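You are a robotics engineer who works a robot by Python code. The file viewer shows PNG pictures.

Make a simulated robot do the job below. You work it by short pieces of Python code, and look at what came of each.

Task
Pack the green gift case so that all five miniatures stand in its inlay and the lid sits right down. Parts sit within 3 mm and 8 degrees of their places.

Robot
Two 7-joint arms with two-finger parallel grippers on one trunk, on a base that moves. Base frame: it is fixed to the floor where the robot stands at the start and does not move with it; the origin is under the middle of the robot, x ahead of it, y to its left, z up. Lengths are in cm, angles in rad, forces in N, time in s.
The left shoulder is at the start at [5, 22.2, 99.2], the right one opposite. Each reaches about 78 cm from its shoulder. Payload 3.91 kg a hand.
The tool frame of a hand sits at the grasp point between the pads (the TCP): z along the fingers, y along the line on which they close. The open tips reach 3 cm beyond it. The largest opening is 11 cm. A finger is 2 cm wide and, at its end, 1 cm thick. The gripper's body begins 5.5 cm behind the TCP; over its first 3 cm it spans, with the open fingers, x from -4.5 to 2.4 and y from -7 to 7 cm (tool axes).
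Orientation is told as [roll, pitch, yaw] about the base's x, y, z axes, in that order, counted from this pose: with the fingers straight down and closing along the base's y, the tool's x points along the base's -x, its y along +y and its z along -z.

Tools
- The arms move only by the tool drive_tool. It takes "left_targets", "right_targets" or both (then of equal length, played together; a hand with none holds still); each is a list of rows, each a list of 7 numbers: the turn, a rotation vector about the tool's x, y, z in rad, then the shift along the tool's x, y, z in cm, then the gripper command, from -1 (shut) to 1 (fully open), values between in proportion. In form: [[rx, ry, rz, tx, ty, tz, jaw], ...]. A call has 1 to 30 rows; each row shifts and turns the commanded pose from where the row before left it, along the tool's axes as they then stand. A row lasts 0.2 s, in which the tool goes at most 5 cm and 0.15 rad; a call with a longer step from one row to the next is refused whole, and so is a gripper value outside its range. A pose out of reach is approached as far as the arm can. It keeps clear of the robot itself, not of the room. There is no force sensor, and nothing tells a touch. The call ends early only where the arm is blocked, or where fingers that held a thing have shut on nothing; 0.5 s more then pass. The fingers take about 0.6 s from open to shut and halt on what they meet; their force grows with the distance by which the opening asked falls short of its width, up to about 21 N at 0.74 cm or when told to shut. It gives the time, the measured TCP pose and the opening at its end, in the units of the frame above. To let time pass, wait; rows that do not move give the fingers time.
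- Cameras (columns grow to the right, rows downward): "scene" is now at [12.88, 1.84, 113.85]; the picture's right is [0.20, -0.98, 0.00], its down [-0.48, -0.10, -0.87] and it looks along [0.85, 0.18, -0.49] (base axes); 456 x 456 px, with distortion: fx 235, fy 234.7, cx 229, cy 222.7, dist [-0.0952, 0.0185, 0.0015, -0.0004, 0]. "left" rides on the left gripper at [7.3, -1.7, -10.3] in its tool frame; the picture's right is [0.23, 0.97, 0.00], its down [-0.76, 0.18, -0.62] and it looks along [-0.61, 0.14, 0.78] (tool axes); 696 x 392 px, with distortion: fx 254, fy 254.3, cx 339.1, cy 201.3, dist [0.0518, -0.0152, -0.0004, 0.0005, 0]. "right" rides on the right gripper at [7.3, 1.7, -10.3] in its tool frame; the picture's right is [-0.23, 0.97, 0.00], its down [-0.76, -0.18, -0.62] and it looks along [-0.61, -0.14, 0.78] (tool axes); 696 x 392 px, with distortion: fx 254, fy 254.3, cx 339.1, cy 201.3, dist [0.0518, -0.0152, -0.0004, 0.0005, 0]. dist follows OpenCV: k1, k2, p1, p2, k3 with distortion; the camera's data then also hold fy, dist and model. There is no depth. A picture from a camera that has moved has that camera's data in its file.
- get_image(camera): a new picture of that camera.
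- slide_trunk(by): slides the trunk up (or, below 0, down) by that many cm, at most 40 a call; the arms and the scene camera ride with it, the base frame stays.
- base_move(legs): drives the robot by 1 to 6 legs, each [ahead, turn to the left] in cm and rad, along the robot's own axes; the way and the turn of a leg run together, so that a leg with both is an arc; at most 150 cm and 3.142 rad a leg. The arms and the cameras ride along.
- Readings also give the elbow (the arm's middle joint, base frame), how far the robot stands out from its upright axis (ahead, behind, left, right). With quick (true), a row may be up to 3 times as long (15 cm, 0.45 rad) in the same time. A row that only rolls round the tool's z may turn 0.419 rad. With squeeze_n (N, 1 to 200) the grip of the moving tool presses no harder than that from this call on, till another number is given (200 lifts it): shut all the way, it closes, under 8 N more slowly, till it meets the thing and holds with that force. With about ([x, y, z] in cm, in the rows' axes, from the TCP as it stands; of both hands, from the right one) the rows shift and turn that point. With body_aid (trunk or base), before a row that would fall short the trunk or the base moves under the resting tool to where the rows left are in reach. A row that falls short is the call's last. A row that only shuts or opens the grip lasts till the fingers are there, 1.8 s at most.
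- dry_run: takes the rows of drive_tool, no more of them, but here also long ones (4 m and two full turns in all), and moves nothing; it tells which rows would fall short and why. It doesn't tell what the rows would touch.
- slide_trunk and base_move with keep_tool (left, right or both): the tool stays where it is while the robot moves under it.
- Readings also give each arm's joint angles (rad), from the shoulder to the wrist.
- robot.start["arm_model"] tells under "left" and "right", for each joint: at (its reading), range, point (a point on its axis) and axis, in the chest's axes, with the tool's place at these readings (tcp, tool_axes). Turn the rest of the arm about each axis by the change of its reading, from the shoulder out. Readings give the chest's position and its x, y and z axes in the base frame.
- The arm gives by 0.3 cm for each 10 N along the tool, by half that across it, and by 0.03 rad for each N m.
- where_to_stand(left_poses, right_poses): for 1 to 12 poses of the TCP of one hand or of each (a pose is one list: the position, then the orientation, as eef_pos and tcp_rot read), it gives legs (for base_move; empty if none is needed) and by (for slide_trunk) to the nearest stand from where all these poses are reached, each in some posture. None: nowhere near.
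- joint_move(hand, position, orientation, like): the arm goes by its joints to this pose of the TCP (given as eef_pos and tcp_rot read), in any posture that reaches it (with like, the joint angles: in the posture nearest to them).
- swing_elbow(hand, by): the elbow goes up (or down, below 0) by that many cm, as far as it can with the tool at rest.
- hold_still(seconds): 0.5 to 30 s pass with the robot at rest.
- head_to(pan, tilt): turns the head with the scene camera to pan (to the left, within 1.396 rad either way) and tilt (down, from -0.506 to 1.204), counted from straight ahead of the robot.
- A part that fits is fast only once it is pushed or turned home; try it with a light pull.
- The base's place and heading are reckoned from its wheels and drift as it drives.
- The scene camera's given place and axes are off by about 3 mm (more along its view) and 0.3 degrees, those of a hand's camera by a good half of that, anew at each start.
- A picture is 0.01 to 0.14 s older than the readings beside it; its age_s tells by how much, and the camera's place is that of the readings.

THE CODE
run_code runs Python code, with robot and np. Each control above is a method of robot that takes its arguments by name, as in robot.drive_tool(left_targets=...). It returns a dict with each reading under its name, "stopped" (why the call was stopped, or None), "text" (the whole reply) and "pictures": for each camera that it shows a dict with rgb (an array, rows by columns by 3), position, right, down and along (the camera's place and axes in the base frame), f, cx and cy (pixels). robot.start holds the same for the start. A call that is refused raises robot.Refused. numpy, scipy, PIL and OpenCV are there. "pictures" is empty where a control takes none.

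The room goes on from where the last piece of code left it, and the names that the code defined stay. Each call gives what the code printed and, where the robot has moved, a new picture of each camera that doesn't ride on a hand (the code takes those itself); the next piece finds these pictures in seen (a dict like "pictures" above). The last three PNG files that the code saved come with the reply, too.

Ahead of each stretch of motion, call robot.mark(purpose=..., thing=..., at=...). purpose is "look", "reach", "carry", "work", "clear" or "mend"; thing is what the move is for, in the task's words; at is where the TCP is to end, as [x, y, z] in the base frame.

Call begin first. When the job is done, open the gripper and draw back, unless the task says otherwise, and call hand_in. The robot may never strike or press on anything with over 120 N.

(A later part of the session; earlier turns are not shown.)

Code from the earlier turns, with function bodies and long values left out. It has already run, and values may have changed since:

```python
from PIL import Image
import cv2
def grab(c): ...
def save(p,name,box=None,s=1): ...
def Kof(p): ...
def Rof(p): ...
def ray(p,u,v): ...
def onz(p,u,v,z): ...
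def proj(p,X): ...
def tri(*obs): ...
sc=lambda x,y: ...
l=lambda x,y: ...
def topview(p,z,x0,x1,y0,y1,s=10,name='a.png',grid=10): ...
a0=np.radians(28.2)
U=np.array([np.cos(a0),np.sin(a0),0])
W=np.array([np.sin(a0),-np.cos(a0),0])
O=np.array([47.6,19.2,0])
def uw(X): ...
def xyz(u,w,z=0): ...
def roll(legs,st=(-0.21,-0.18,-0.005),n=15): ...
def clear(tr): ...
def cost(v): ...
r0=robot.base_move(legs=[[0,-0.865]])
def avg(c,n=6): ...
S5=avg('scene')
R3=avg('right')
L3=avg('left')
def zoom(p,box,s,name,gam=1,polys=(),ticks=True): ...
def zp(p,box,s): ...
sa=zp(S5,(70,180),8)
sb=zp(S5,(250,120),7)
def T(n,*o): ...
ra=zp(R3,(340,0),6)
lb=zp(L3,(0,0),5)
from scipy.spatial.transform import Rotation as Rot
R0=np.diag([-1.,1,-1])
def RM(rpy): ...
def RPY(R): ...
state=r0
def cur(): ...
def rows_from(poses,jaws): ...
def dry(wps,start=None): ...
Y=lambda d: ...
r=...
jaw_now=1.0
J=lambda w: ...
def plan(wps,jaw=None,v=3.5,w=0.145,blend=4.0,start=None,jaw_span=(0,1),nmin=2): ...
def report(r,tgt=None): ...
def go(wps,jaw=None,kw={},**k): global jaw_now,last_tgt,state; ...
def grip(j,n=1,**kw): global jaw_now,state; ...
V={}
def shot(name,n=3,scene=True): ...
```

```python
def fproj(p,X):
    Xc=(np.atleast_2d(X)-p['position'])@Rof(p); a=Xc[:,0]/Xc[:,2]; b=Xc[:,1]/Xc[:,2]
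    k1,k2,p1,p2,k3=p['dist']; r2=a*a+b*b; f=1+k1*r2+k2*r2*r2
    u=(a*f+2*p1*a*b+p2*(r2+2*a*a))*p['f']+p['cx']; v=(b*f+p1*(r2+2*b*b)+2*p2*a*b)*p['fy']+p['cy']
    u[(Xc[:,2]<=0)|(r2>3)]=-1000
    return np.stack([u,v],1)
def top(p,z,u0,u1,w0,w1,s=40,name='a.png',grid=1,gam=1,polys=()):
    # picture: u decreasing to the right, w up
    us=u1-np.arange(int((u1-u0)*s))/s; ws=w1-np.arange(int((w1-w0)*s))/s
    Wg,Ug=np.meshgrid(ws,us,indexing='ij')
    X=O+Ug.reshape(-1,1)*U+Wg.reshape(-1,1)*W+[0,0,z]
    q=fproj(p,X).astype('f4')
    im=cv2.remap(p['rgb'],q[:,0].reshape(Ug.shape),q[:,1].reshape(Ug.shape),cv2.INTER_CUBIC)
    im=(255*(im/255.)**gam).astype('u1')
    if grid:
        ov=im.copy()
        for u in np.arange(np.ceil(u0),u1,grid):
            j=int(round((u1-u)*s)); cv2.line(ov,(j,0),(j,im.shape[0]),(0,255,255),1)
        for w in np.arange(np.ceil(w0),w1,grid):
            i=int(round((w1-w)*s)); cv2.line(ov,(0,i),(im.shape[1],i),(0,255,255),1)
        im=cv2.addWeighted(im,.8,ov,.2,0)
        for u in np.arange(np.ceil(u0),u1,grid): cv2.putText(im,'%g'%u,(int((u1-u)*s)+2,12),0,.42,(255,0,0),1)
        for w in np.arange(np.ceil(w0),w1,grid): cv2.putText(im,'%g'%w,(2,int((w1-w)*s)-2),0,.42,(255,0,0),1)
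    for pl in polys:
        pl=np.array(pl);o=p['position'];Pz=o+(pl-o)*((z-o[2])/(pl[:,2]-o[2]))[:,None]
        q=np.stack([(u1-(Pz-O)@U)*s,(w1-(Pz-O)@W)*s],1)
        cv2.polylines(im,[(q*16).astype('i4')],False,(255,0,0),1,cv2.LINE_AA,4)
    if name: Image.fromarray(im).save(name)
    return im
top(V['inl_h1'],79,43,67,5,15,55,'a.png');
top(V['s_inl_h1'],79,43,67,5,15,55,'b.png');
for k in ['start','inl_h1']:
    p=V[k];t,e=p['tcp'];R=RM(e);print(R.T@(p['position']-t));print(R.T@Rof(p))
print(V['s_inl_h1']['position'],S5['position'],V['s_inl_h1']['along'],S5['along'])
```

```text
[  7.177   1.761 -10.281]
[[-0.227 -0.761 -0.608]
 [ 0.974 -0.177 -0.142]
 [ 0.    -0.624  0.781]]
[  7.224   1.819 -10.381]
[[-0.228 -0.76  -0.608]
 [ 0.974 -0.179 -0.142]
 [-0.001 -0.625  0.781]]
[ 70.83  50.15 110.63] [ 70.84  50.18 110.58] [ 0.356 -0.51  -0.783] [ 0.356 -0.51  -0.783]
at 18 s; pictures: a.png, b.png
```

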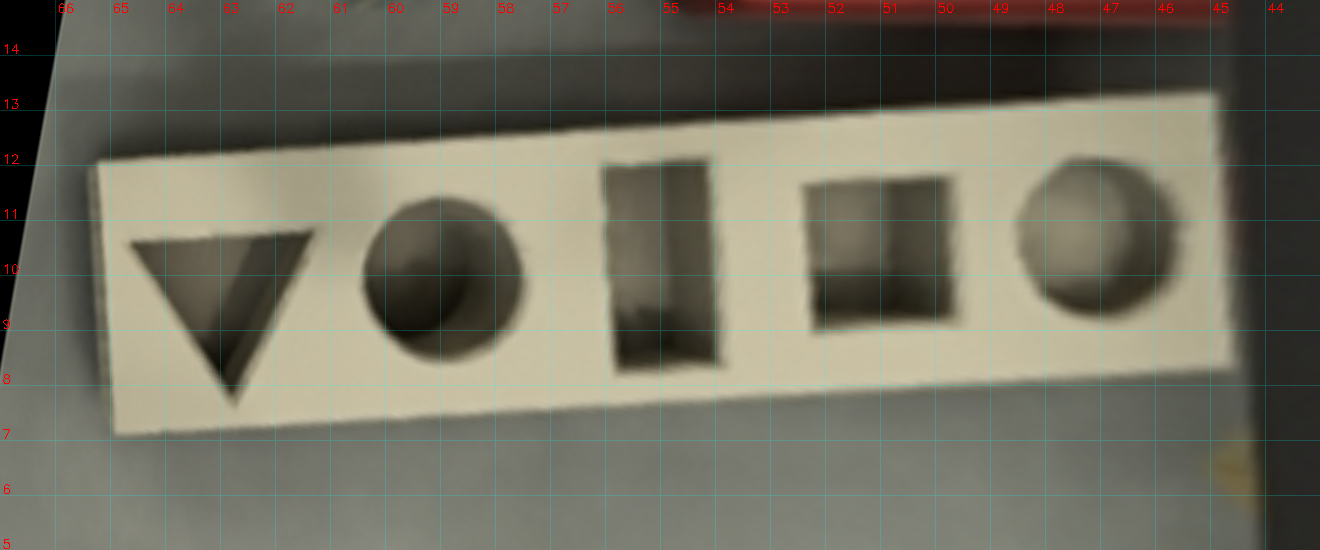

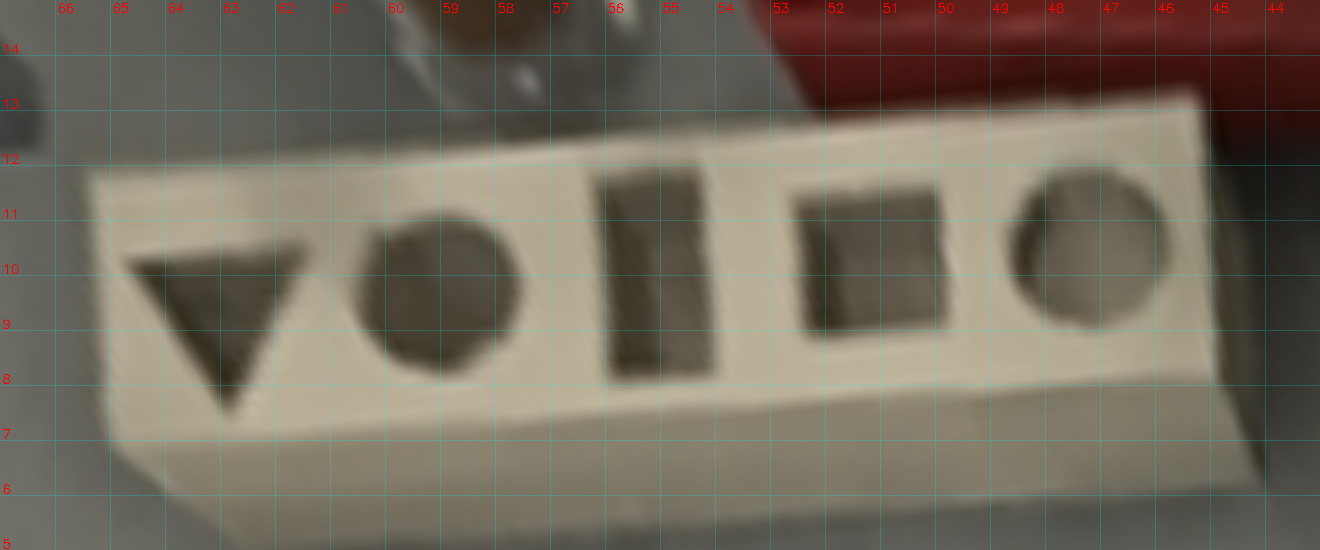

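```python
from scipy.ndimage import map_coordinates
L3['cam']='left';V['l_start']=L3
PR={};PS={};P0={}
def par(**k):
    for n,(v,s) in k.items(): PR[n]=float(v);P0[n]=float(v);PS[n]=s
for c,sp,sr in [('R',.17,.003),('S',.35,.005),('L',.17,.003)]:
    for i in range(6): par(**{f'{c}m{i}':(0,sp if i<3 else sr)})
def camtype(n): return 'S' if n.startswith('s_') else 'L' if n.startswith('l_') else 'R'
def nominal(n):
    p=V[n]
    if 'nomR' not in p:
        R=Rof(p);t=np.array(p['position'],float)
        if camtype(n)=='R':
            tp,e=p['tcp'];A=RM(e);t=(t+tp+A@MT)/2;R=Rot.from_matrix([R,A@MR]).mean().as_matrix()
        p['nomR']=R;p['nomt']=t
    return p['nomR'],p['nomt']
MT=np.array([7.26,1.74,-10.32]);MR=Rot.from_matrix([RM(V[k]['tcp'][1]).T@Rof(V[k]) for k in ['start','inl_h1']]).mean().as_matrix()
def campose(n,pr):
    R,t=nominal(n);c=camtype(n)
    d=np.array([pr[f'{c}m{i}']+pr.get(f'v{n}_{i}',0) for i in range(6)])
    return R@cv2.Rodrigues(d[3:])[0],t+R@d[:3]
def C(n,pr=None):
    R,t=campose(n,pr or PR);p=dict(V[n]);p.update(position=t,right=R[:,0],down=R[:,1],along=R[:,2]);return p
def pj(p,R,t,X):
    Xc=(X-t)@R; a=Xc[:,0]/Xc[:,2]; b=Xc[:,1]/Xc[:,2]
    k1,k2,p1,p2,k3=p['dist']; r2=a*a+b*b; f=1+k1*r2+k2*r2*r2
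    u=(a*f+2*p1*a*b+p2*(r2+2*a*a))*p['f']+p['cx']; v=(b*f+p1*(r2+2*b*b)+2*p2*a*b)*p['fy']+p['cy']
    u[(Xc[:,2]<=0)|(r2>3)]=-1000
    return np.stack([u,v],1)
def frame(pr,k,Q):
    # local x along table u (turned by angle a, ccw from above), local y to the left of it (towards the robot)
    a=a0+np.radians(pr[k+'a']);c,s=np.cos(a),np.sin(a)
    return xyz(pr[k+'u'],pr[k+'w'])+np.asarray(Q,float)@np.array([[c,s,0],[-s,c,0],[0,0,1]])
def seg(a,b,n,m=.12):
    a=np.array(a,float);b=np.array(b,float);t=np.linspace(m,1-m,n)[:,None];return a+(b-a)*t
def polyseg(pts,z,n,m=.15): return [seg([*pts[i],z],[*pts[(i+1)%len(pts)],z],n[i%len(n)],m if n[i%len(n)]<10 else .04) for i in range(len(pts))]
def rect(l,w,x=0,y=0): return [(x+l/2,y-w/2),(x+l/2,y+w/2),(x-l/2,y+w/2),(x-l/2,y-w/2)]   # edges: +x end, +y (robot side), -x end, -y (wall side)
def circ(x,y,r,z,n=20,t0=0,t1=2*np.pi): t=np.linspace(t0,t1,n,endpoint=False);return np.stack([x+r*np.cos(t),y+r*np.sin(t),z+0*t],1)
def tria(r,x=0,y=0): return [(x+r*np.cos(t),y+r*np.sin(t)) for t in np.radians([90,210,330])]
par(zt=(76,1),iH=(3,.5),iL=(20.4,1),iW=(5,.5),ip=(4,.3),itr=(1.95,.3),ity=(0,.3),ir=(1.47,.3),irl=(1.95,.3),irw=(3.8,.3),isq=(2.65,.3),I0u=(54.95,2),I0w=(10.15,2),I0a=(3.4,5))
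def inl_local(pr,z):
    p=pr['ip']
    return polyseg(rect(pr['iL'],pr['iW']),z,[7,24])+polyseg(tria(pr['itr'],2*p,pr['ity']),z,[5],.22)+[circ(p,0,pr['ir'],z)]+polyseg(rect(pr['irl'],pr['irw']),z,[6,4],.2)+polyseg(rect(pr['isq'],pr['isq'],-p),z,[4],.2)+[circ(-2*p,0,pr['ir'],z)]
def inl_top(k,zf): return lambda pr:[frame(pr,k,q) for q in inl_local(pr,zf(pr))]
def box_edges(k,lf,wf,zf,which,n=(7,24)): return lambda pr:[frame(pr,k,polyseg(rect(lf(pr),wf(pr)),zf(pr),n)[i]) for i in which]
g=lambda *ns:(lambda pr:sum(pr[n] for n in ns))
OBS={}
def gmask(n):
    p=V[n];m=np.zeros(p['rgb'].shape[:2],'u1')
    if camtype(n)=='R':
        cv2.fillPoly(m,[np.array([(40,392),(95,335),(142,270),(555,204),(632,268),(660,330),(696,392)])],1)
        for sgn in (1,-1):
            h=p['width']/2
            Q=np.array([(x*hw,sgn*(h+y*th),z) for x in(-1,1) for y in (0,1) for z,hw,th in [(3.05,1.05,1.0),(0,1.15,1.6),(-5.5,1.3,2)]])
            q=pj(p,MR,MT,Q);cv2.fillPoly(m,[cv2.convexHull(q.astype('i4'))],1)
        m=cv2.dilate(m,np.ones((7,7),'u1'))
    for pl in p.get('mask',[]): cv2.fillPoly(m,[np.array(pl,'i4')],1)
    m[:3]=1;m[-3:]=1;m[:,:3]=1;m[:,-3:]=1
    return m
def add(key,n,fn,pol=0,sig=.5,thr=4):
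    if f'v{n}_0' not in PR:
        for i in range(6): par(**{f'v{n}_{i}':(0,.04 if i<3 else .0008)})
    OBS[key,n]=dict(n=n,fn=fn,pol=pol,sig=sig,thr=thr)
def measure(o,rng):
    n=o['n'];p=V[n];R,t=campose(n,PR);im=p['rgb'].astype(float);m=gmask(n)
    qs=[pj(p,R,t,X) for X in o['fn'](PR)];q=np.vstack(qs);tg=np.vstack([np.gradient(a,axis=0) for a in qs]);nr=np.stack([-tg[:,1],tg[:,0]],1);nr/=np.linalg.norm(nr,axis=1)[:,None]+1e-9
    tg=np.stack([nr[:,1],-nr[:,0]],1)
    s=np.arange(-rng-.5,rng+.51,.25);prof=0
    for dt in (-1,0,1):
        Z=q[:,None]+nr[:,None]*s[None,:,None]+dt*tg[:,None]
        prof=prof+cv2.remap(im.astype('f4'),Z[...,0].astype('f4'),Z[...,1].astype('f4'),cv2.INTER_CUBIC)/3
    d=prof[:,4:]-prof[:,:-4];sc_=s[2:-2]
    if isinstance(o['pol'],(int,float)): G=np.linalg.norm(d,axis=2)/1.73 if o['pol']==0 else -o['pol']*d.mean(2)
    else: G=np.abs(d@np.array(o['pol'],float))
    i=G.argmax(1);gm=G.max(1);ok=(i>0)&(i<len(sc_)-1)&(gm>o['thr'])
    wgt=np.clip(G-.6*gm[:,None],0,None)*(abs(sc_[None]-sc_[i][:,None])<1.6);off=(wgt*sc_).sum(1)/(wgt.sum(1)+1e-9)
    qi=np.round(q).astype(int);ins=(qi[:,0]>=0)&(qi[:,0]<m.shape[1])&(qi[:,1]>=0)&(qi[:,1]<m.shape[0]);ok&=ins
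    ok[ins]&=m[qi[ins,1],qi[ins,0]]==0
    o.update(q=q+nr*off[:,None],nr=nr,ok=ok)
def ores(o,pr):
    R,t=campose(o['n'],pr);ok=o['ok']
    return ((pj(V[o['n']],R,t,np.vstack(o['fn'](pr))[ok])-o['q'][ok])*o['nr'][ok]).sum(1)
class Spy(dict):
    def __getitem__(s,k): s.used.add(k);return dict.__getitem__(s,k)
    def get(s,k,d=None):
        if k in s: s.used.add(k)
        return dict.get(s,k,d)
SD={}
def fit(new=None,rngs=(4,2.5,2),free=None,use=None,show=True):
    keys=list(use or OBS);new=keys if new is None else [k for k in keys if k in new or k[1] in new or k[0] in new]
    for rng in rngs:
        for k in keys:
            if k in new or 'ok' not in OBS[k]:
                if not OBS[k].get('fixed'): measure(OBS[k],rng)
        dep={}
        for k in keys:
            sp=Spy(PR);sp.used=set();ores(OBS[k],sp);dep[k]=[n for n in sp.used if free is None or free(n)]
        names=sorted(set(sum(dep.values(),[])));ix={n:i for i,n in enumerate(names)}
        for it in range(3):
            H=np.diag([1/PS[n]**2 for n in names]);b=np.array([(PR[n]-P0[n])/PS[n]**2 for n in names])
            for k in keys:
                o=OBS[k];r=ores(o,PR)
                if len(r)==0 or not dep[k]: continue
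                if it==0:
                    Jm=np.zeros((len(r),len(dep[k])))
                    for j,n in enumerate(dep[k]):
                        PR[n]+=1e-5;Jm[:,j]=(ores(o,PR)-r)/1e-5;PR[n]-=1e-5
                    o['J']=Jm
                Jm=o['J'];c_=max(.6,rng*.3) if it else rng
                w=1/o['sig']**2/(1+(r/c_)**2);ii=[ix[n] for n in dep[k]]
                H[np.ix_(ii,ii)]+=Jm.T@(Jm*w[:,None]);b[ii]+=Jm.T@(w*r)
            dx=np.linalg.solve(H,-b)
            for n,d in zip(names,dx): PR[n]+=d
    SD.update(zip(names,np.sqrt(np.diag(np.linalg.inv(H)))))
    if show:
        for k in new: r=ores(OBS[k],PR);print(k,len(r),'med|r| %.2f'%(np.median(abs(r)) if len(r) else 0),end='; ')
        print()
def pp(*pre):
    for x in pre: print(' '.join('%s=%.3f(%.3f)'%(n,PR[n],SD.get(n,0)) for n in PR if n.startswith(x)))
def ov(n,box,s,name,gam=1,keys=None):
    im=zoom(V[n],box,s,None,gam);R,t=campose(n,PR)
    for k,o in OBS.items():
        if k[1]!=n or (keys and k[0] not in keys): continue
        for X in o['fn'](PR):
            q=pj(V[n],R,t,X);q=(q[q[:,0]>-999]-box[:2])*s;cv2.polylines(im,[(q*16).astype('i4')],False,(255,0,0),1,cv2.LINE_AA,4)
        if 'ok' in o:
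            for q in (o['q'][o['ok']]-box[:2])*s: cv2.circle(im,(int(q[0]),int(q[1])),2,(0,255,255),-1)
    Image.fromarray(im).save(name)
for n in ['inl_h1','start','s_start','l_start']: add('I0',n,inl_top('I0',g('zt','iH')),pol=1)
add('I0b','s_start',box_edges('I0',g('iL'),g('iW'),g('zt'),[1]));add('I0b','l_start',box_edges('I0',g('iL'),g('iW'),g('zt'),[0,1]))
fit();pp('zt','i','I0','Rm','Sm','Lm')
ov('inl_h1',(260,0,420,250),4,'a.png');ov('s_start',(70,180,240,265),8,'b.png')
```

```text
('I0', 'inl_h1') 83 med|r| 0.09; ('I0', 'start') 40 med|r| 0.06; ('I0', 's_start') 100 med|r| 0.18; ('I0', 'l_start') 55 med|r| 0.09; ('I0b', 's_start') 24 med|r| 0.06; ('I0b', 'l_start') 13 med|r| 0.08; 
zt=76.085(0.192)
iH=2.875(0.035) iL=20.224(0.086) iW=4.986(0.025) ip=4.002(0.020) itr=1.785(0.037) ity=-0.285(0.028) ir=1.225(0.014) irl=1.604(0.052) irw=4.973(0.034) isq=2.038(0.075)
I0u=54.943(0.057) I0w=10.098(0.055) I0a=3.526(0.135)
Rm0=-0.023(0.089) Rm1=-0.008(0.110) Rm2=0.147(0.112) Rm3=-0.000(0.002) Rm4=-0.002(0.002) Rm5=-0.000(0.002)
Sm0=0.106(0.189) Sm1=0.003(0.204) Sm2=-0.112(0.200) Sm3=-0.001(0.004) Sm4=0.001(0.004) Sm5=0.003(0.002)
Lm0=-0.030(0.139) Lm1=-0.053(0.122) Lm2=-0.166(0.130) Lm3=0.002(0.003) Lm4=-0.001(0.002) Lm5=-0.000(0.002)
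at 18 s; pictures: a.png, b.png
```

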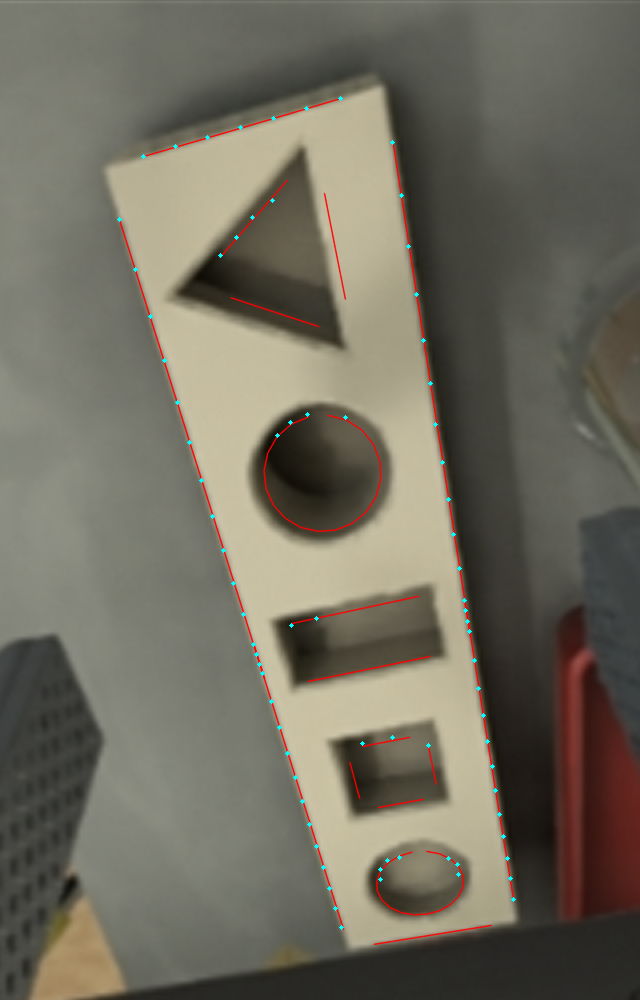

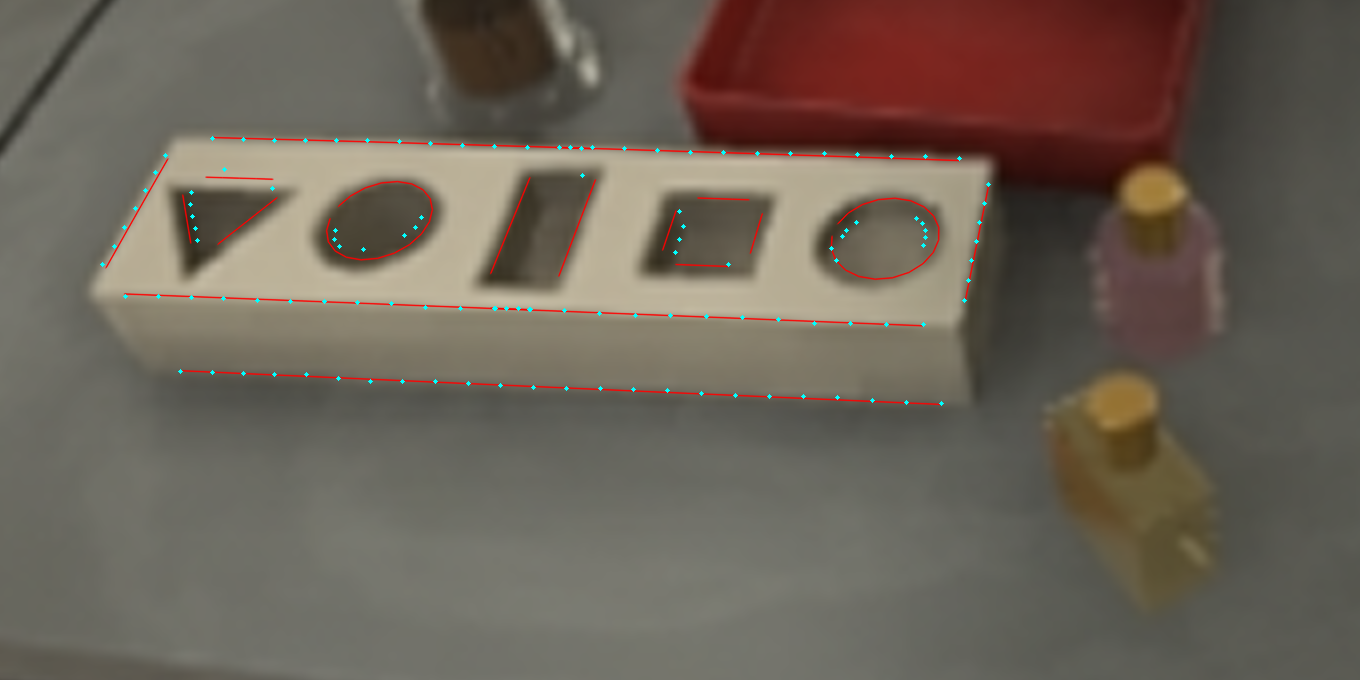

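```python
def inl_local(pr,z):
    p=pr['ip']
    pk=polyseg(tria(pr['itr'],2*p,pr['ity']),z,[5],.22)+[circ(p,0,pr['ir'],z)]+polyseg(rect(pr['irl'],pr['irw']),z,[6,4],.2)+polyseg(rect(pr['isq'],pr['isq'],-p),z,[4],.2)+[circ(-2*p,0,pr['ir'],z)]
    return polyseg(rect(pr['iL'],pr['iW']),z,[7,24])+[q[::-1] for q in pk]
PR.update(P0)
fit();pp('zt','i','I0','Rm','Sm','Lm')
par(tL=(21.5,1),tW=(6,.5),tH=(2,.5),tl=(20.6,1),tw=(5.2,.5),T0u=(16.0,2),T0w=(21.3,2),T0a=(-7.9,5),lL=(21.3,1),lW=(5.9,.5),lH=(6.1,.5),D0u=(20.6,2),D0w=(8.4,2),D0a=(-7.1,5))
top(C('s_start'),78.1,3,33,2,28,40,'a.png',gam=.6);top(C('start'),78.1,3,33,15,28,40,'b.png',gam=.6);
ov('inl_h1',(260,0,420,250),4,'c.png')
```

```text
('I0', 'inl_h1') 146 med|r| 0.10; ('I0', 'start') 82 med|r| 0.09; ('I0', 's_start') 153 med|r| 0.12; ('I0', 'l_start') 70 med|r| 0.14; ('I0b', 's_start') 24 med|r| 0.07; ('I0b', 'l_start') 13 med|r| 0.09; 
zt=76.000(0.183)
iH=2.806(0.033) iL=20.325(0.076) iW=5.033(0.022) ip=3.989(0.015) itr=1.968(0.015) ity=-0.001(0.012) ir=1.458(0.008) irl=1.943(0.024) irw=3.717(0.030) isq=2.633(0.024)
I0u=54.884(0.049) I0w=10.087(0.053) I0a=3.502(0.133)
Rm0=0.006(0.084) Rm1=0.002(0.105) Rm2=0.106(0.108) Rm3=-0.001(0.002) Rm4=-0.003(0.002) Rm5=-0.001(0.002)
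Sm0=0.193(0.172) Sm1=0.181(0.198) Sm2=-0.115(0.185) Sm3=0.000(0.004) Sm4=0.003(0.004) Sm5=0.005(0.002)
Lm0=0.043(0.135) Lm1=-0.087(0.121) Lm2=-0.182(0.128) Lm3=0.003(0.002) Lm4=-0.001(0.002) Lm5=-0.001(0.002)
at 18 s; pictures: a.png, b.png, c.png
```

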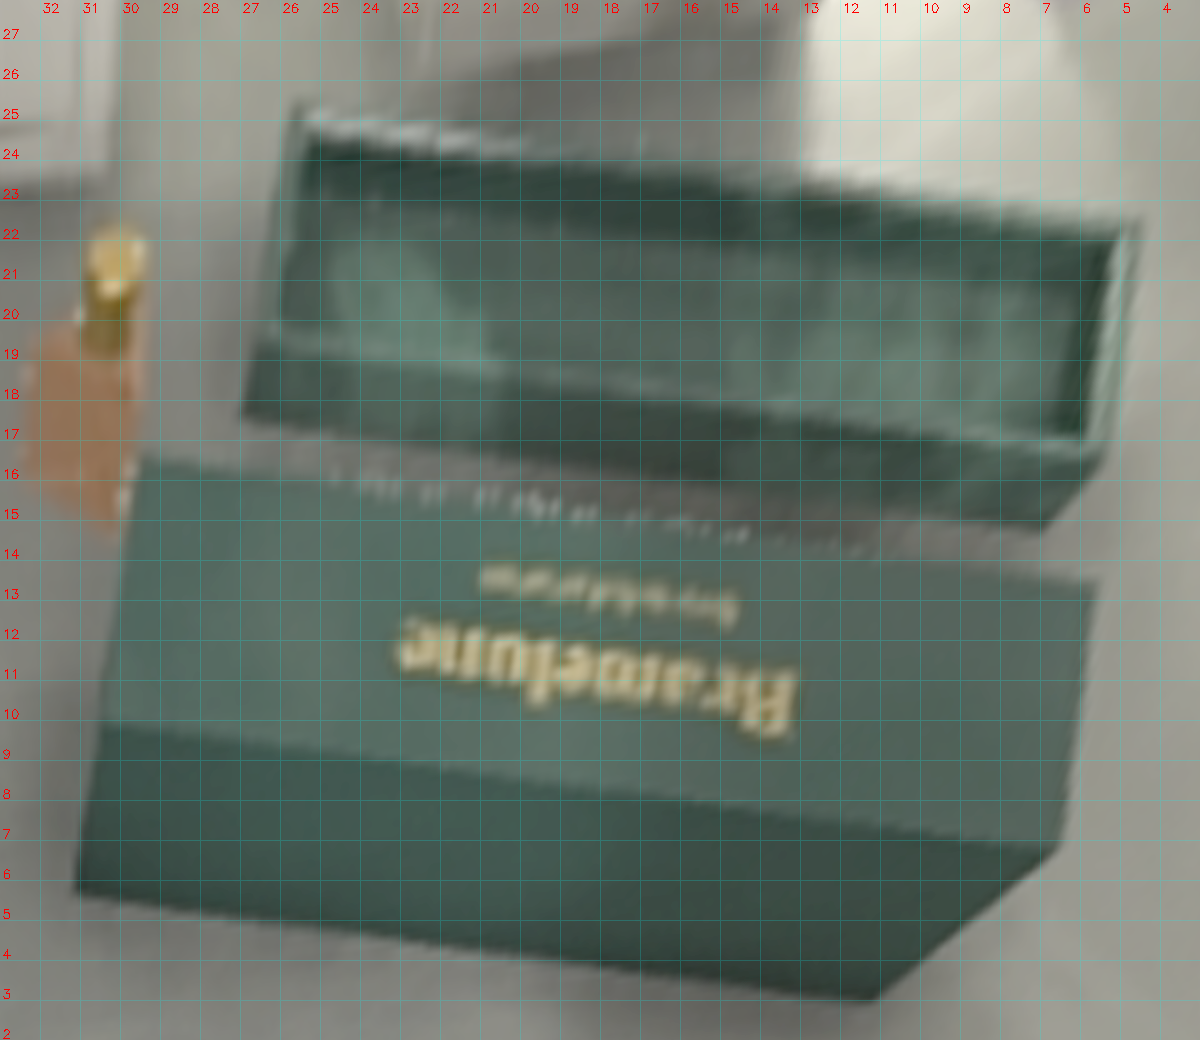

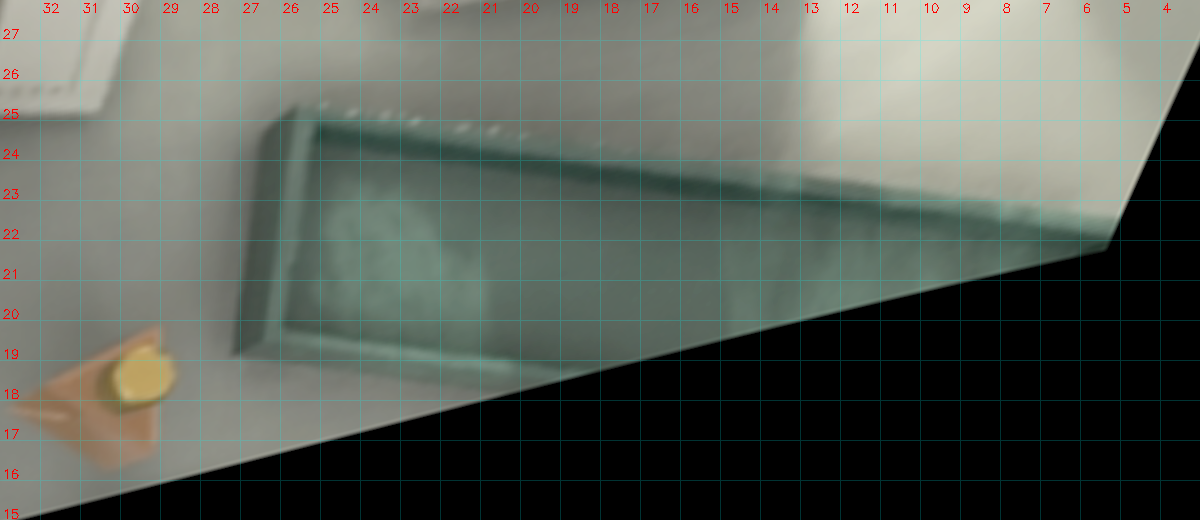

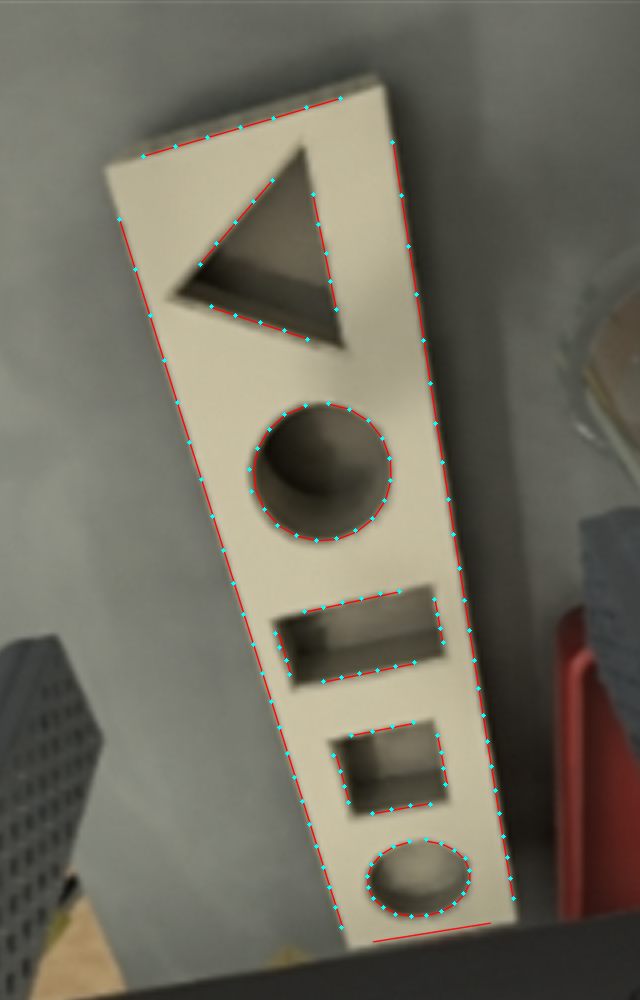

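```python
par(tL=(21.3,1),tW=(5.95,.5),tH=(2.1,.5),tl=(20.5,1),tw=(5.15,.5),tF=(.35,.3),T0u=(15.55,2),T0w=(20.95,2),T0a=(-7.9,5),D0u=(20.3,2),D0w=(8.3,2),lH=(6.2,.5))
def tray_out(k,wh): return box_edges(k,g('tL'),g('tW'),g('zt','tH'),wh)
def tray_bot(k,wh): return box_edges(k,g('tL'),g('tW'),g('zt'),wh)
def tray_in(k,wh): return box_edges(k,g('tl'),g('tw'),g('zt','tH'),wh)
def tray_fl(k,wh): return box_edges(k,g('tl'),g('tw'),g('zt','tF'),wh)
GR=(-1,1,0)
add('T0o','s_start',tray_out('T0',[2,3]));add('T0b','s_start',tray_bot('T0',[0,1]));add('T0f','s_start',tray_fl('T0',[2,3]),pol=1,sig=.8)
add('T0o','start',tray_out('T0',[0,3]));add('T0b','start',tray_bot('T0',[0]));add('T0i','start',tray_in('T0',[0,1]),pol=-1);add('T0f','start',tray_fl('T0',[3]),pol=1,sig=.8)
add('D0t','s_start',box_edges('D0',g('lL'),g('lW'),g('zt','lH'),[1,2,3]));add('D0b','s_start',box_edges('D0',g('lL'),g('lW'),g('zt'),[0,1]))
fit(new=['T0o','T0b','T0f','T0i','D0t','D0b'],rngs=(2,1.5));pp('zt','i','I0','t','T0','l','D0','Rm','Sm','Lm')
ov('s_start',(250,150,420,275),7,'a.png',.7);ov('start',(0,0,240,100),5,'b.png',.7)
```

```text
('T0o', 's_start') 30 med|r| 0.41; ('T0b', 's_start') 31 med|r| 0.11; ('T0f', 's_start') 30 med|r| 0.25; ('T0o', 'start') 22 med|r| 0.28; ('T0b', 'start') 7 med|r| 0.21; ('T0i', 'start') 15 med|r| 0.14; ('T0f', 'start') 21 med|r| 0.27; ('D0t', 's_start') 55 med|r| 0.13; ('D0b', 's_start') 31 med|r| 0.09; 
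zt=75.975(0.178)
iH=2.806(0.032) iL=20.348(0.073) iW=5.039(0.021) ip=3.993(0.014) itr=1.969(0.015) ity=-0.001(0.012) ir=1.460(0.008) irl=1.945(0.024) irw=3.721(0.029) isq=2.637(0.024)
I0u=54.871(0.048) I0w=10.082(0.053) I0a=3.533(0.130)
tL=21.737(0.119) tW=5.911(0.073) tH=1.847(0.062) tl=20.732(0.127) tw=5.238(0.051) tF=0.587(0.062)
T0u=15.180(0.154) T0w=21.043(0.108) T0a=-7.508(0.193)
lL=21.569(0.099) lW=6.034(0.048) lH=5.745(0.053)
D0u=19.768(0.139) D0w=8.483(0.106) D0a=-7.768(0.190)
Rm0=-0.017(0.081) Rm1=-0.014(0.102) Rm2=0.121(0.107) Rm3=-0.001(0.002) Rm4=-0.002(0.002) Rm5=-0.002(0.002)
Sm0=0.137(0.156) Sm1=0.235(0.190) Sm2=-0.254(0.137) Sm3=0.001(0.003) Sm4=0.005(0.003) Sm5=0.006(0.002)
Lm0=0.065(0.133) Lm1=-0.093(0.121) Lm2=-0.192(0.128) Lm3=0.003(0.002) Lm4=-0.001(0.002) Lm5=-0.001(0.002)
at 18 s; pictures: a.png, b.png
```

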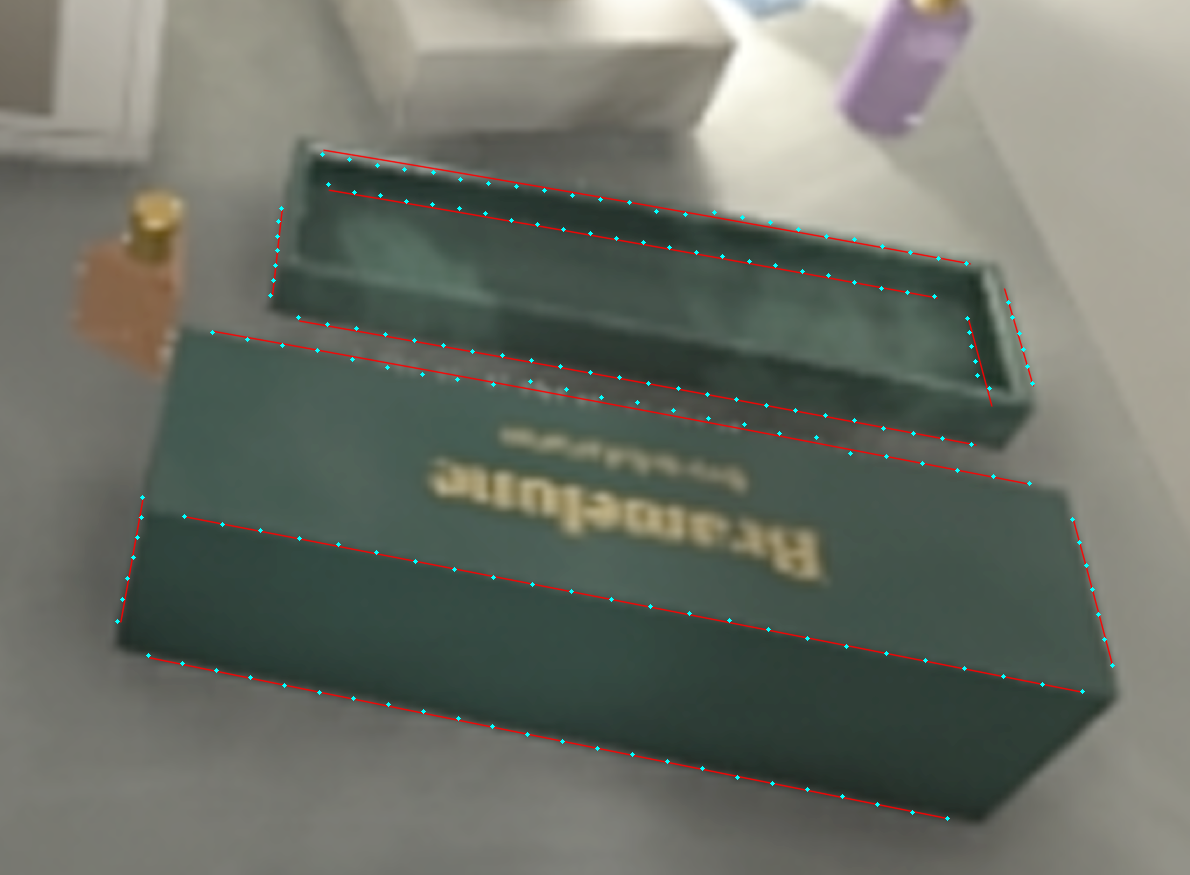

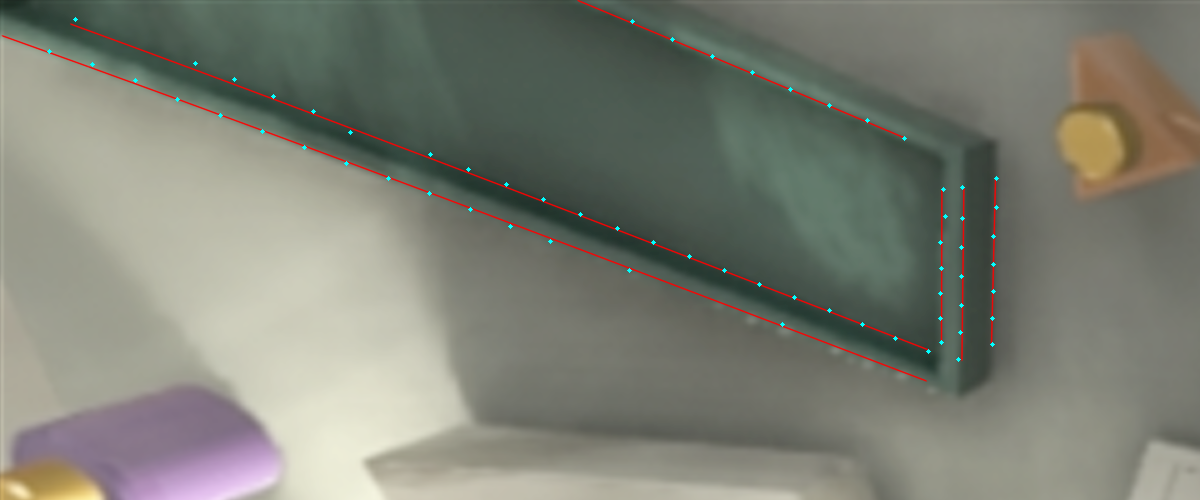

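```python
yI=Y(-180+PR['I0a'])
go([(xyz(PR['I0u'],PR['I0w'],86),yI),(xyz(PR['I0u'],PR['I0w'],80.8),yI)],jaw=J(6.6),v=2.8)
save(shot('inl_g'),'a.png',s=2)
add('I0','inl_g',inl_top('I0',g('zt','iH')),pol=1)
fit(new=['inl_g']);pp('zt','i','I0','Rm','vinl_g')
ov('inl_g',(220,0,480,260),4,'b.png')
```

```text
6 rows t 19.9 stopped None uw [54.793 10.328 81.96 ] rot [-0.013  0.003 -2.585] yaw -176.31 w 6.56 q [1.908, 0.08, -1.955, 1.452, -1.166, 1.276, 0.075] elbow [ 26.7  12.7 108.5] chest [63.05, 58.77, 99.46]
   err [-0.08  0.25  1.16] [-0.013  0.003  0.003]
('I0', 'inl_g') 7 med|r| 0.24; 
zt=75.917(0.170)
iH=2.808(0.032) iL=20.371(0.068) iW=5.047(0.020) ip=3.997(0.013) itr=1.972(0.015) ity=-0.001(0.012) ir=1.462(0.007) irl=1.949(0.023) irw=3.729(0.028) isq=2.645(0.023)
I0u=54.881(0.047) I0w=10.092(0.051) I0a=3.554(0.129)
Rm0=-0.034(0.073) Rm1=0.030(0.100) Rm2=0.143(0.106) Rm3=0.000(0.002) Rm4=-0.001(0.002) Rm5=-0.002(0.002)
vinl_g_0=-0.016(0.032) vinl_g_1=0.049(0.032) vinl_g_2=0.011(0.037) vinl_g_3=-0.000(0.001) vinl_g_4=-0.000(0.001) vinl_g_5=-0.000(0.001)
at 20 s; pictures: scene, a.png, b.png
```

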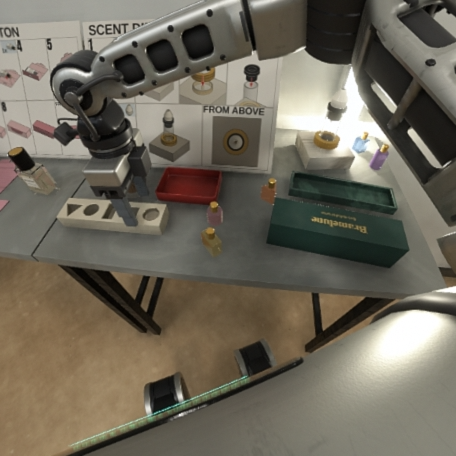

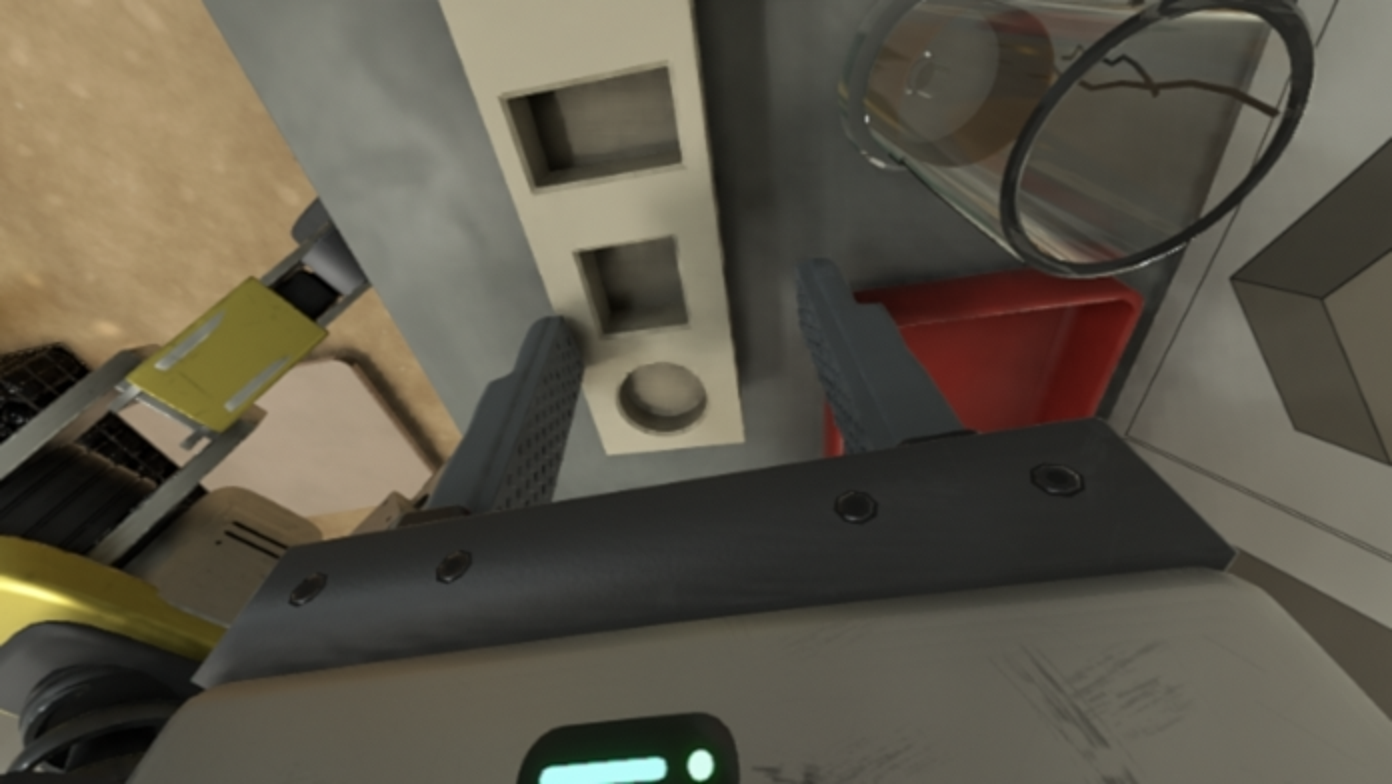

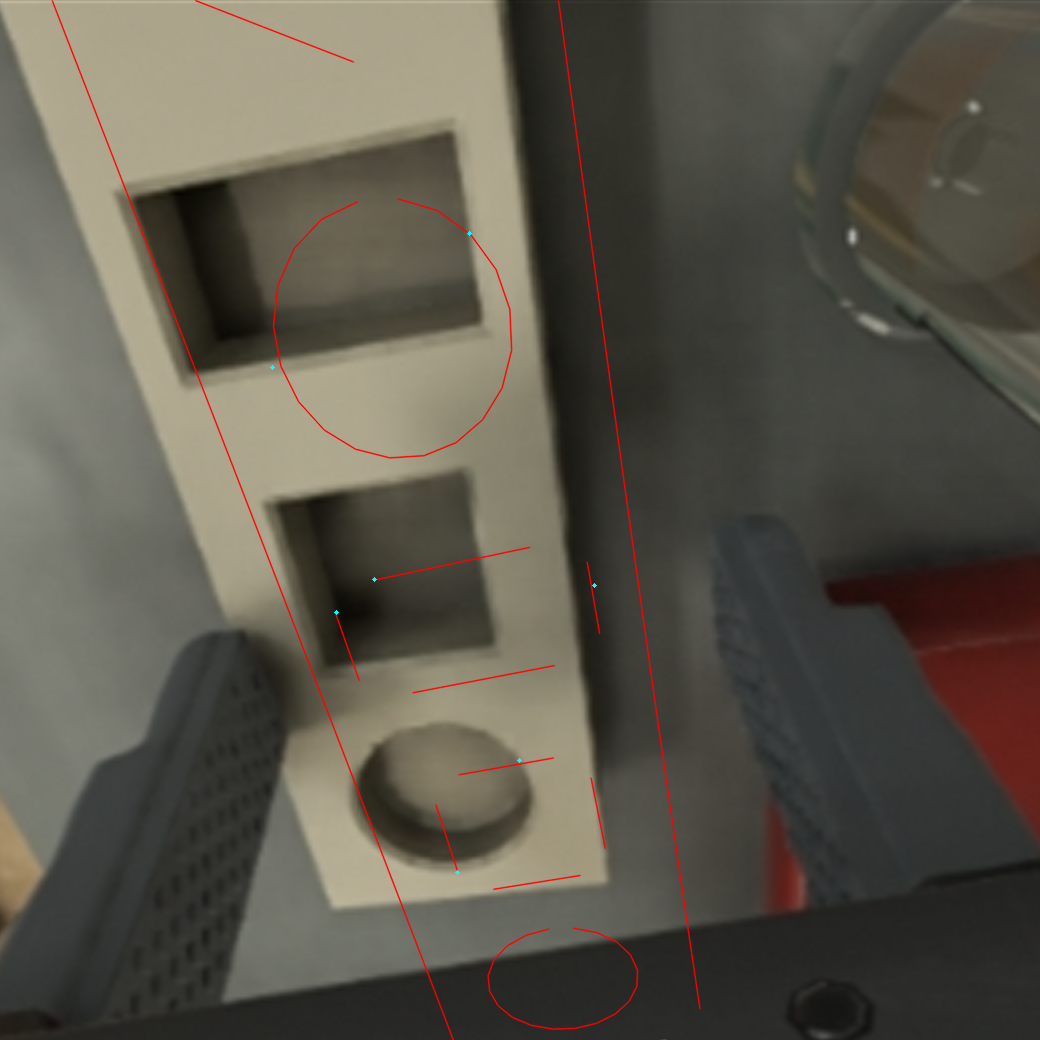

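```python
del OBS['I0','inl_g']
par(I1u=(59.3,2),I1w=(8.7,2),I1a=(0,5))
top(C('s_inl_g'),78.8,46,72,3,15,50,'a.png');top(C('inl_g'),78.8,46,72,3,15,50,'b.png');top(C('inl_g'),84.1,52,66,10,22,50,'c.png');
```

```text
at 20 s; pictures: a.png, b.png, c.png
```

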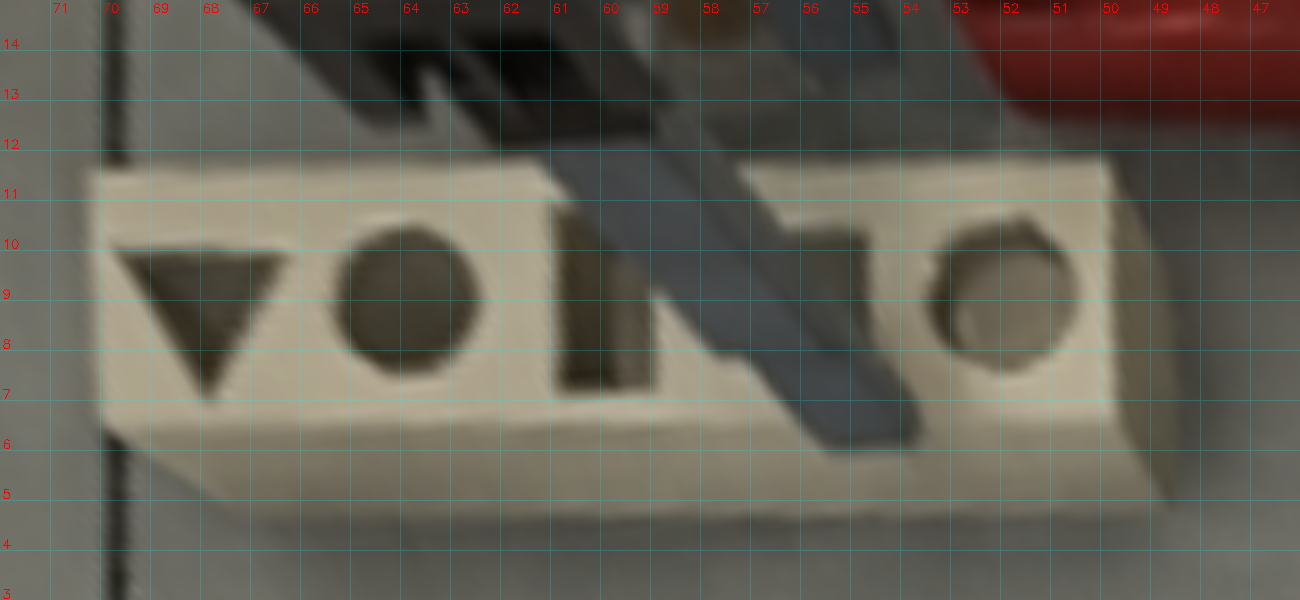

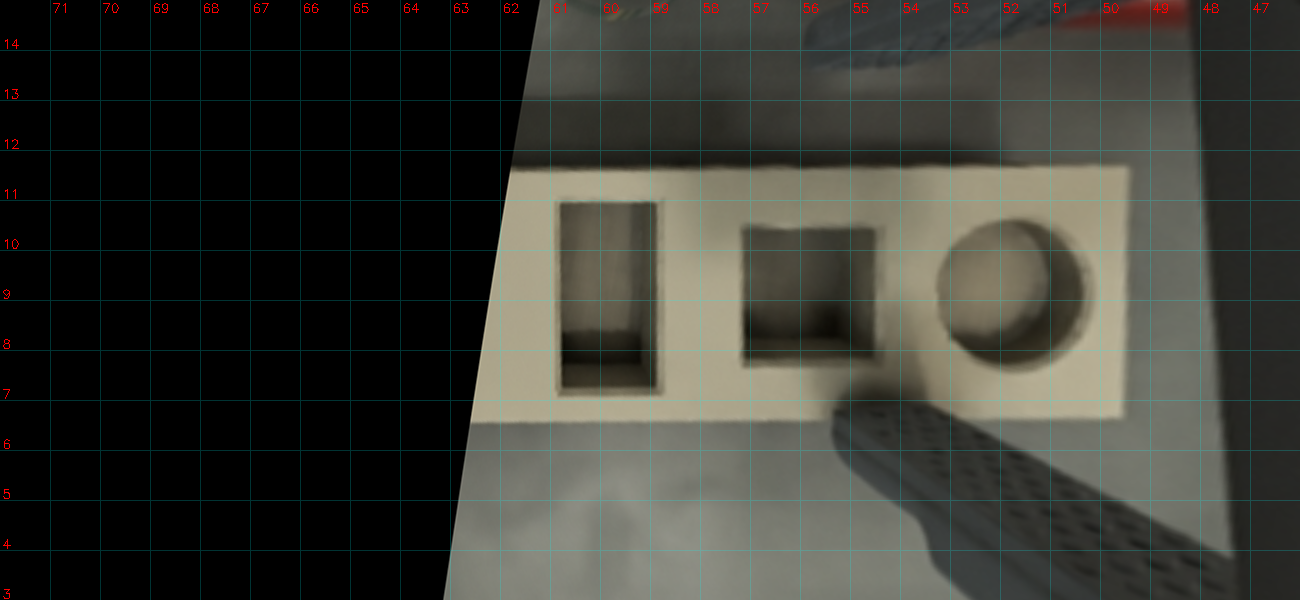

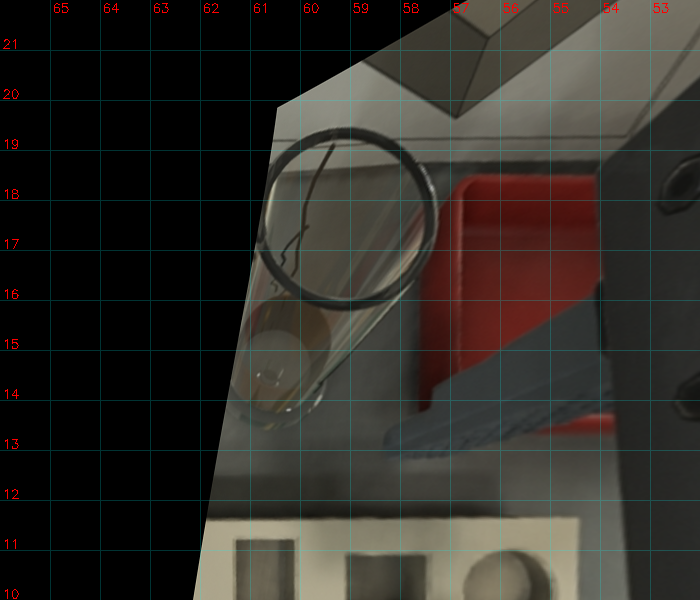

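```python
par(I1u=(59.8,2),I1w=(9.1,2),I1a=(0.5,5))
add('I1','inl_g',inl_top('I1',g('zt','iH')),pol=1)
fit(new=['inl_g']);pp('zt','i','I1','Rm','vinl_g')
yI=Y(-180+PR['I1a'])
robot.mark(purpose='mend',thing='inlay',at=list(xyz(PR['I1u'],PR['I1w'],80.9)))
p,e=cur()
go([(p+[0,0,2.4],e),(xyz(PR['I1u'],PR['I1w'],84.3),yI)],v=2.5,blend=1.0)
save(shot('inl_h2'),'a.png',s=2)
add('I1','inl_h2',inl_top('I1',g('zt','iH')),pol=1)
fit(new=['inl_h2']);pp('zt','i','I1','Rm','vinl_h2')
ov('inl_h2',(220,0,480,260),4,'b.png')
```

```text
('I1', 'inl_g') 81 med|r| 0.12; 
zt=75.990(0.158)
iH=2.808(0.031) iL=20.342(0.060) iW=5.022(0.017) ip=3.987(0.012) itr=1.966(0.014) ity=0.000(0.012) ir=1.458(0.006) irl=1.923(0.013) irw=3.712(0.021) isq=2.624(0.015)
I1u=59.889(0.071) I1w=9.152(0.075) I1a=0.409(0.154)
Rm0=-0.002(0.079) Rm1=0.031(0.101) Rm2=0.169(0.106) Rm3=0.001(0.002) Rm4=-0.002(0.002) Rm5=-0.002(0.002)
vinl_g_0=0.000(0.040) vinl_g_1=-0.011(0.038) vinl_g_2=0.014(0.036) vinl_g_3=0.000(0.001) vinl_g_4=-0.000(0.001) vinl_g_5=-0.000(0.001)
5 rows t 21.3 stopped None uw [59.951  9.236 83.33 ] rot [ 0.014 -0.004 -2.642] yaw -179.58 w 6.62 q [1.911, -0.105, -1.943, 1.222, -1.115, 1.335, 0.093] elbow [ 31.7   9.8 108.3] chest [63.24, 58.67, 99.23]
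   err [ 0.06  0.08 -0.97] [ 0.014 -0.004  0.   ]
('I1', 'inl_h2') 104 med|r| 0.15; 
zt=75.896(0.154)
iH=2.809(0.031) iL=20.406(0.057) iW=5.045(0.016) ip=4.000(0.012) itr=1.973(0.013) ity=-0.000(0.011) ir=1.459(0.006) irl=1.933(0.012) irw=3.726(0.018) isq=2.638(0.014)
I1u=60.022(0.061) I1w=9.109(0.065) I1a=0.719(0.136)
Rm0=-0.026(0.078) Rm1=0.012(0.099) Rm2=0.168(0.105) Rm3=0.002(0.002) Rm4=-0.002(0.002) Rm5=-0.002(0.002)
vinl_h2_0=0.021(0.030) vinl_h2_1=0.083(0.030) vinl_h2_2=0.062(0.028) vinl_h2_3=-0.001(0.001) vinl_h2_4=-0.001(0.001) vinl_h2_5=0.001(0.001)
at 21 s; pictures: scene, a.png, b.png
```

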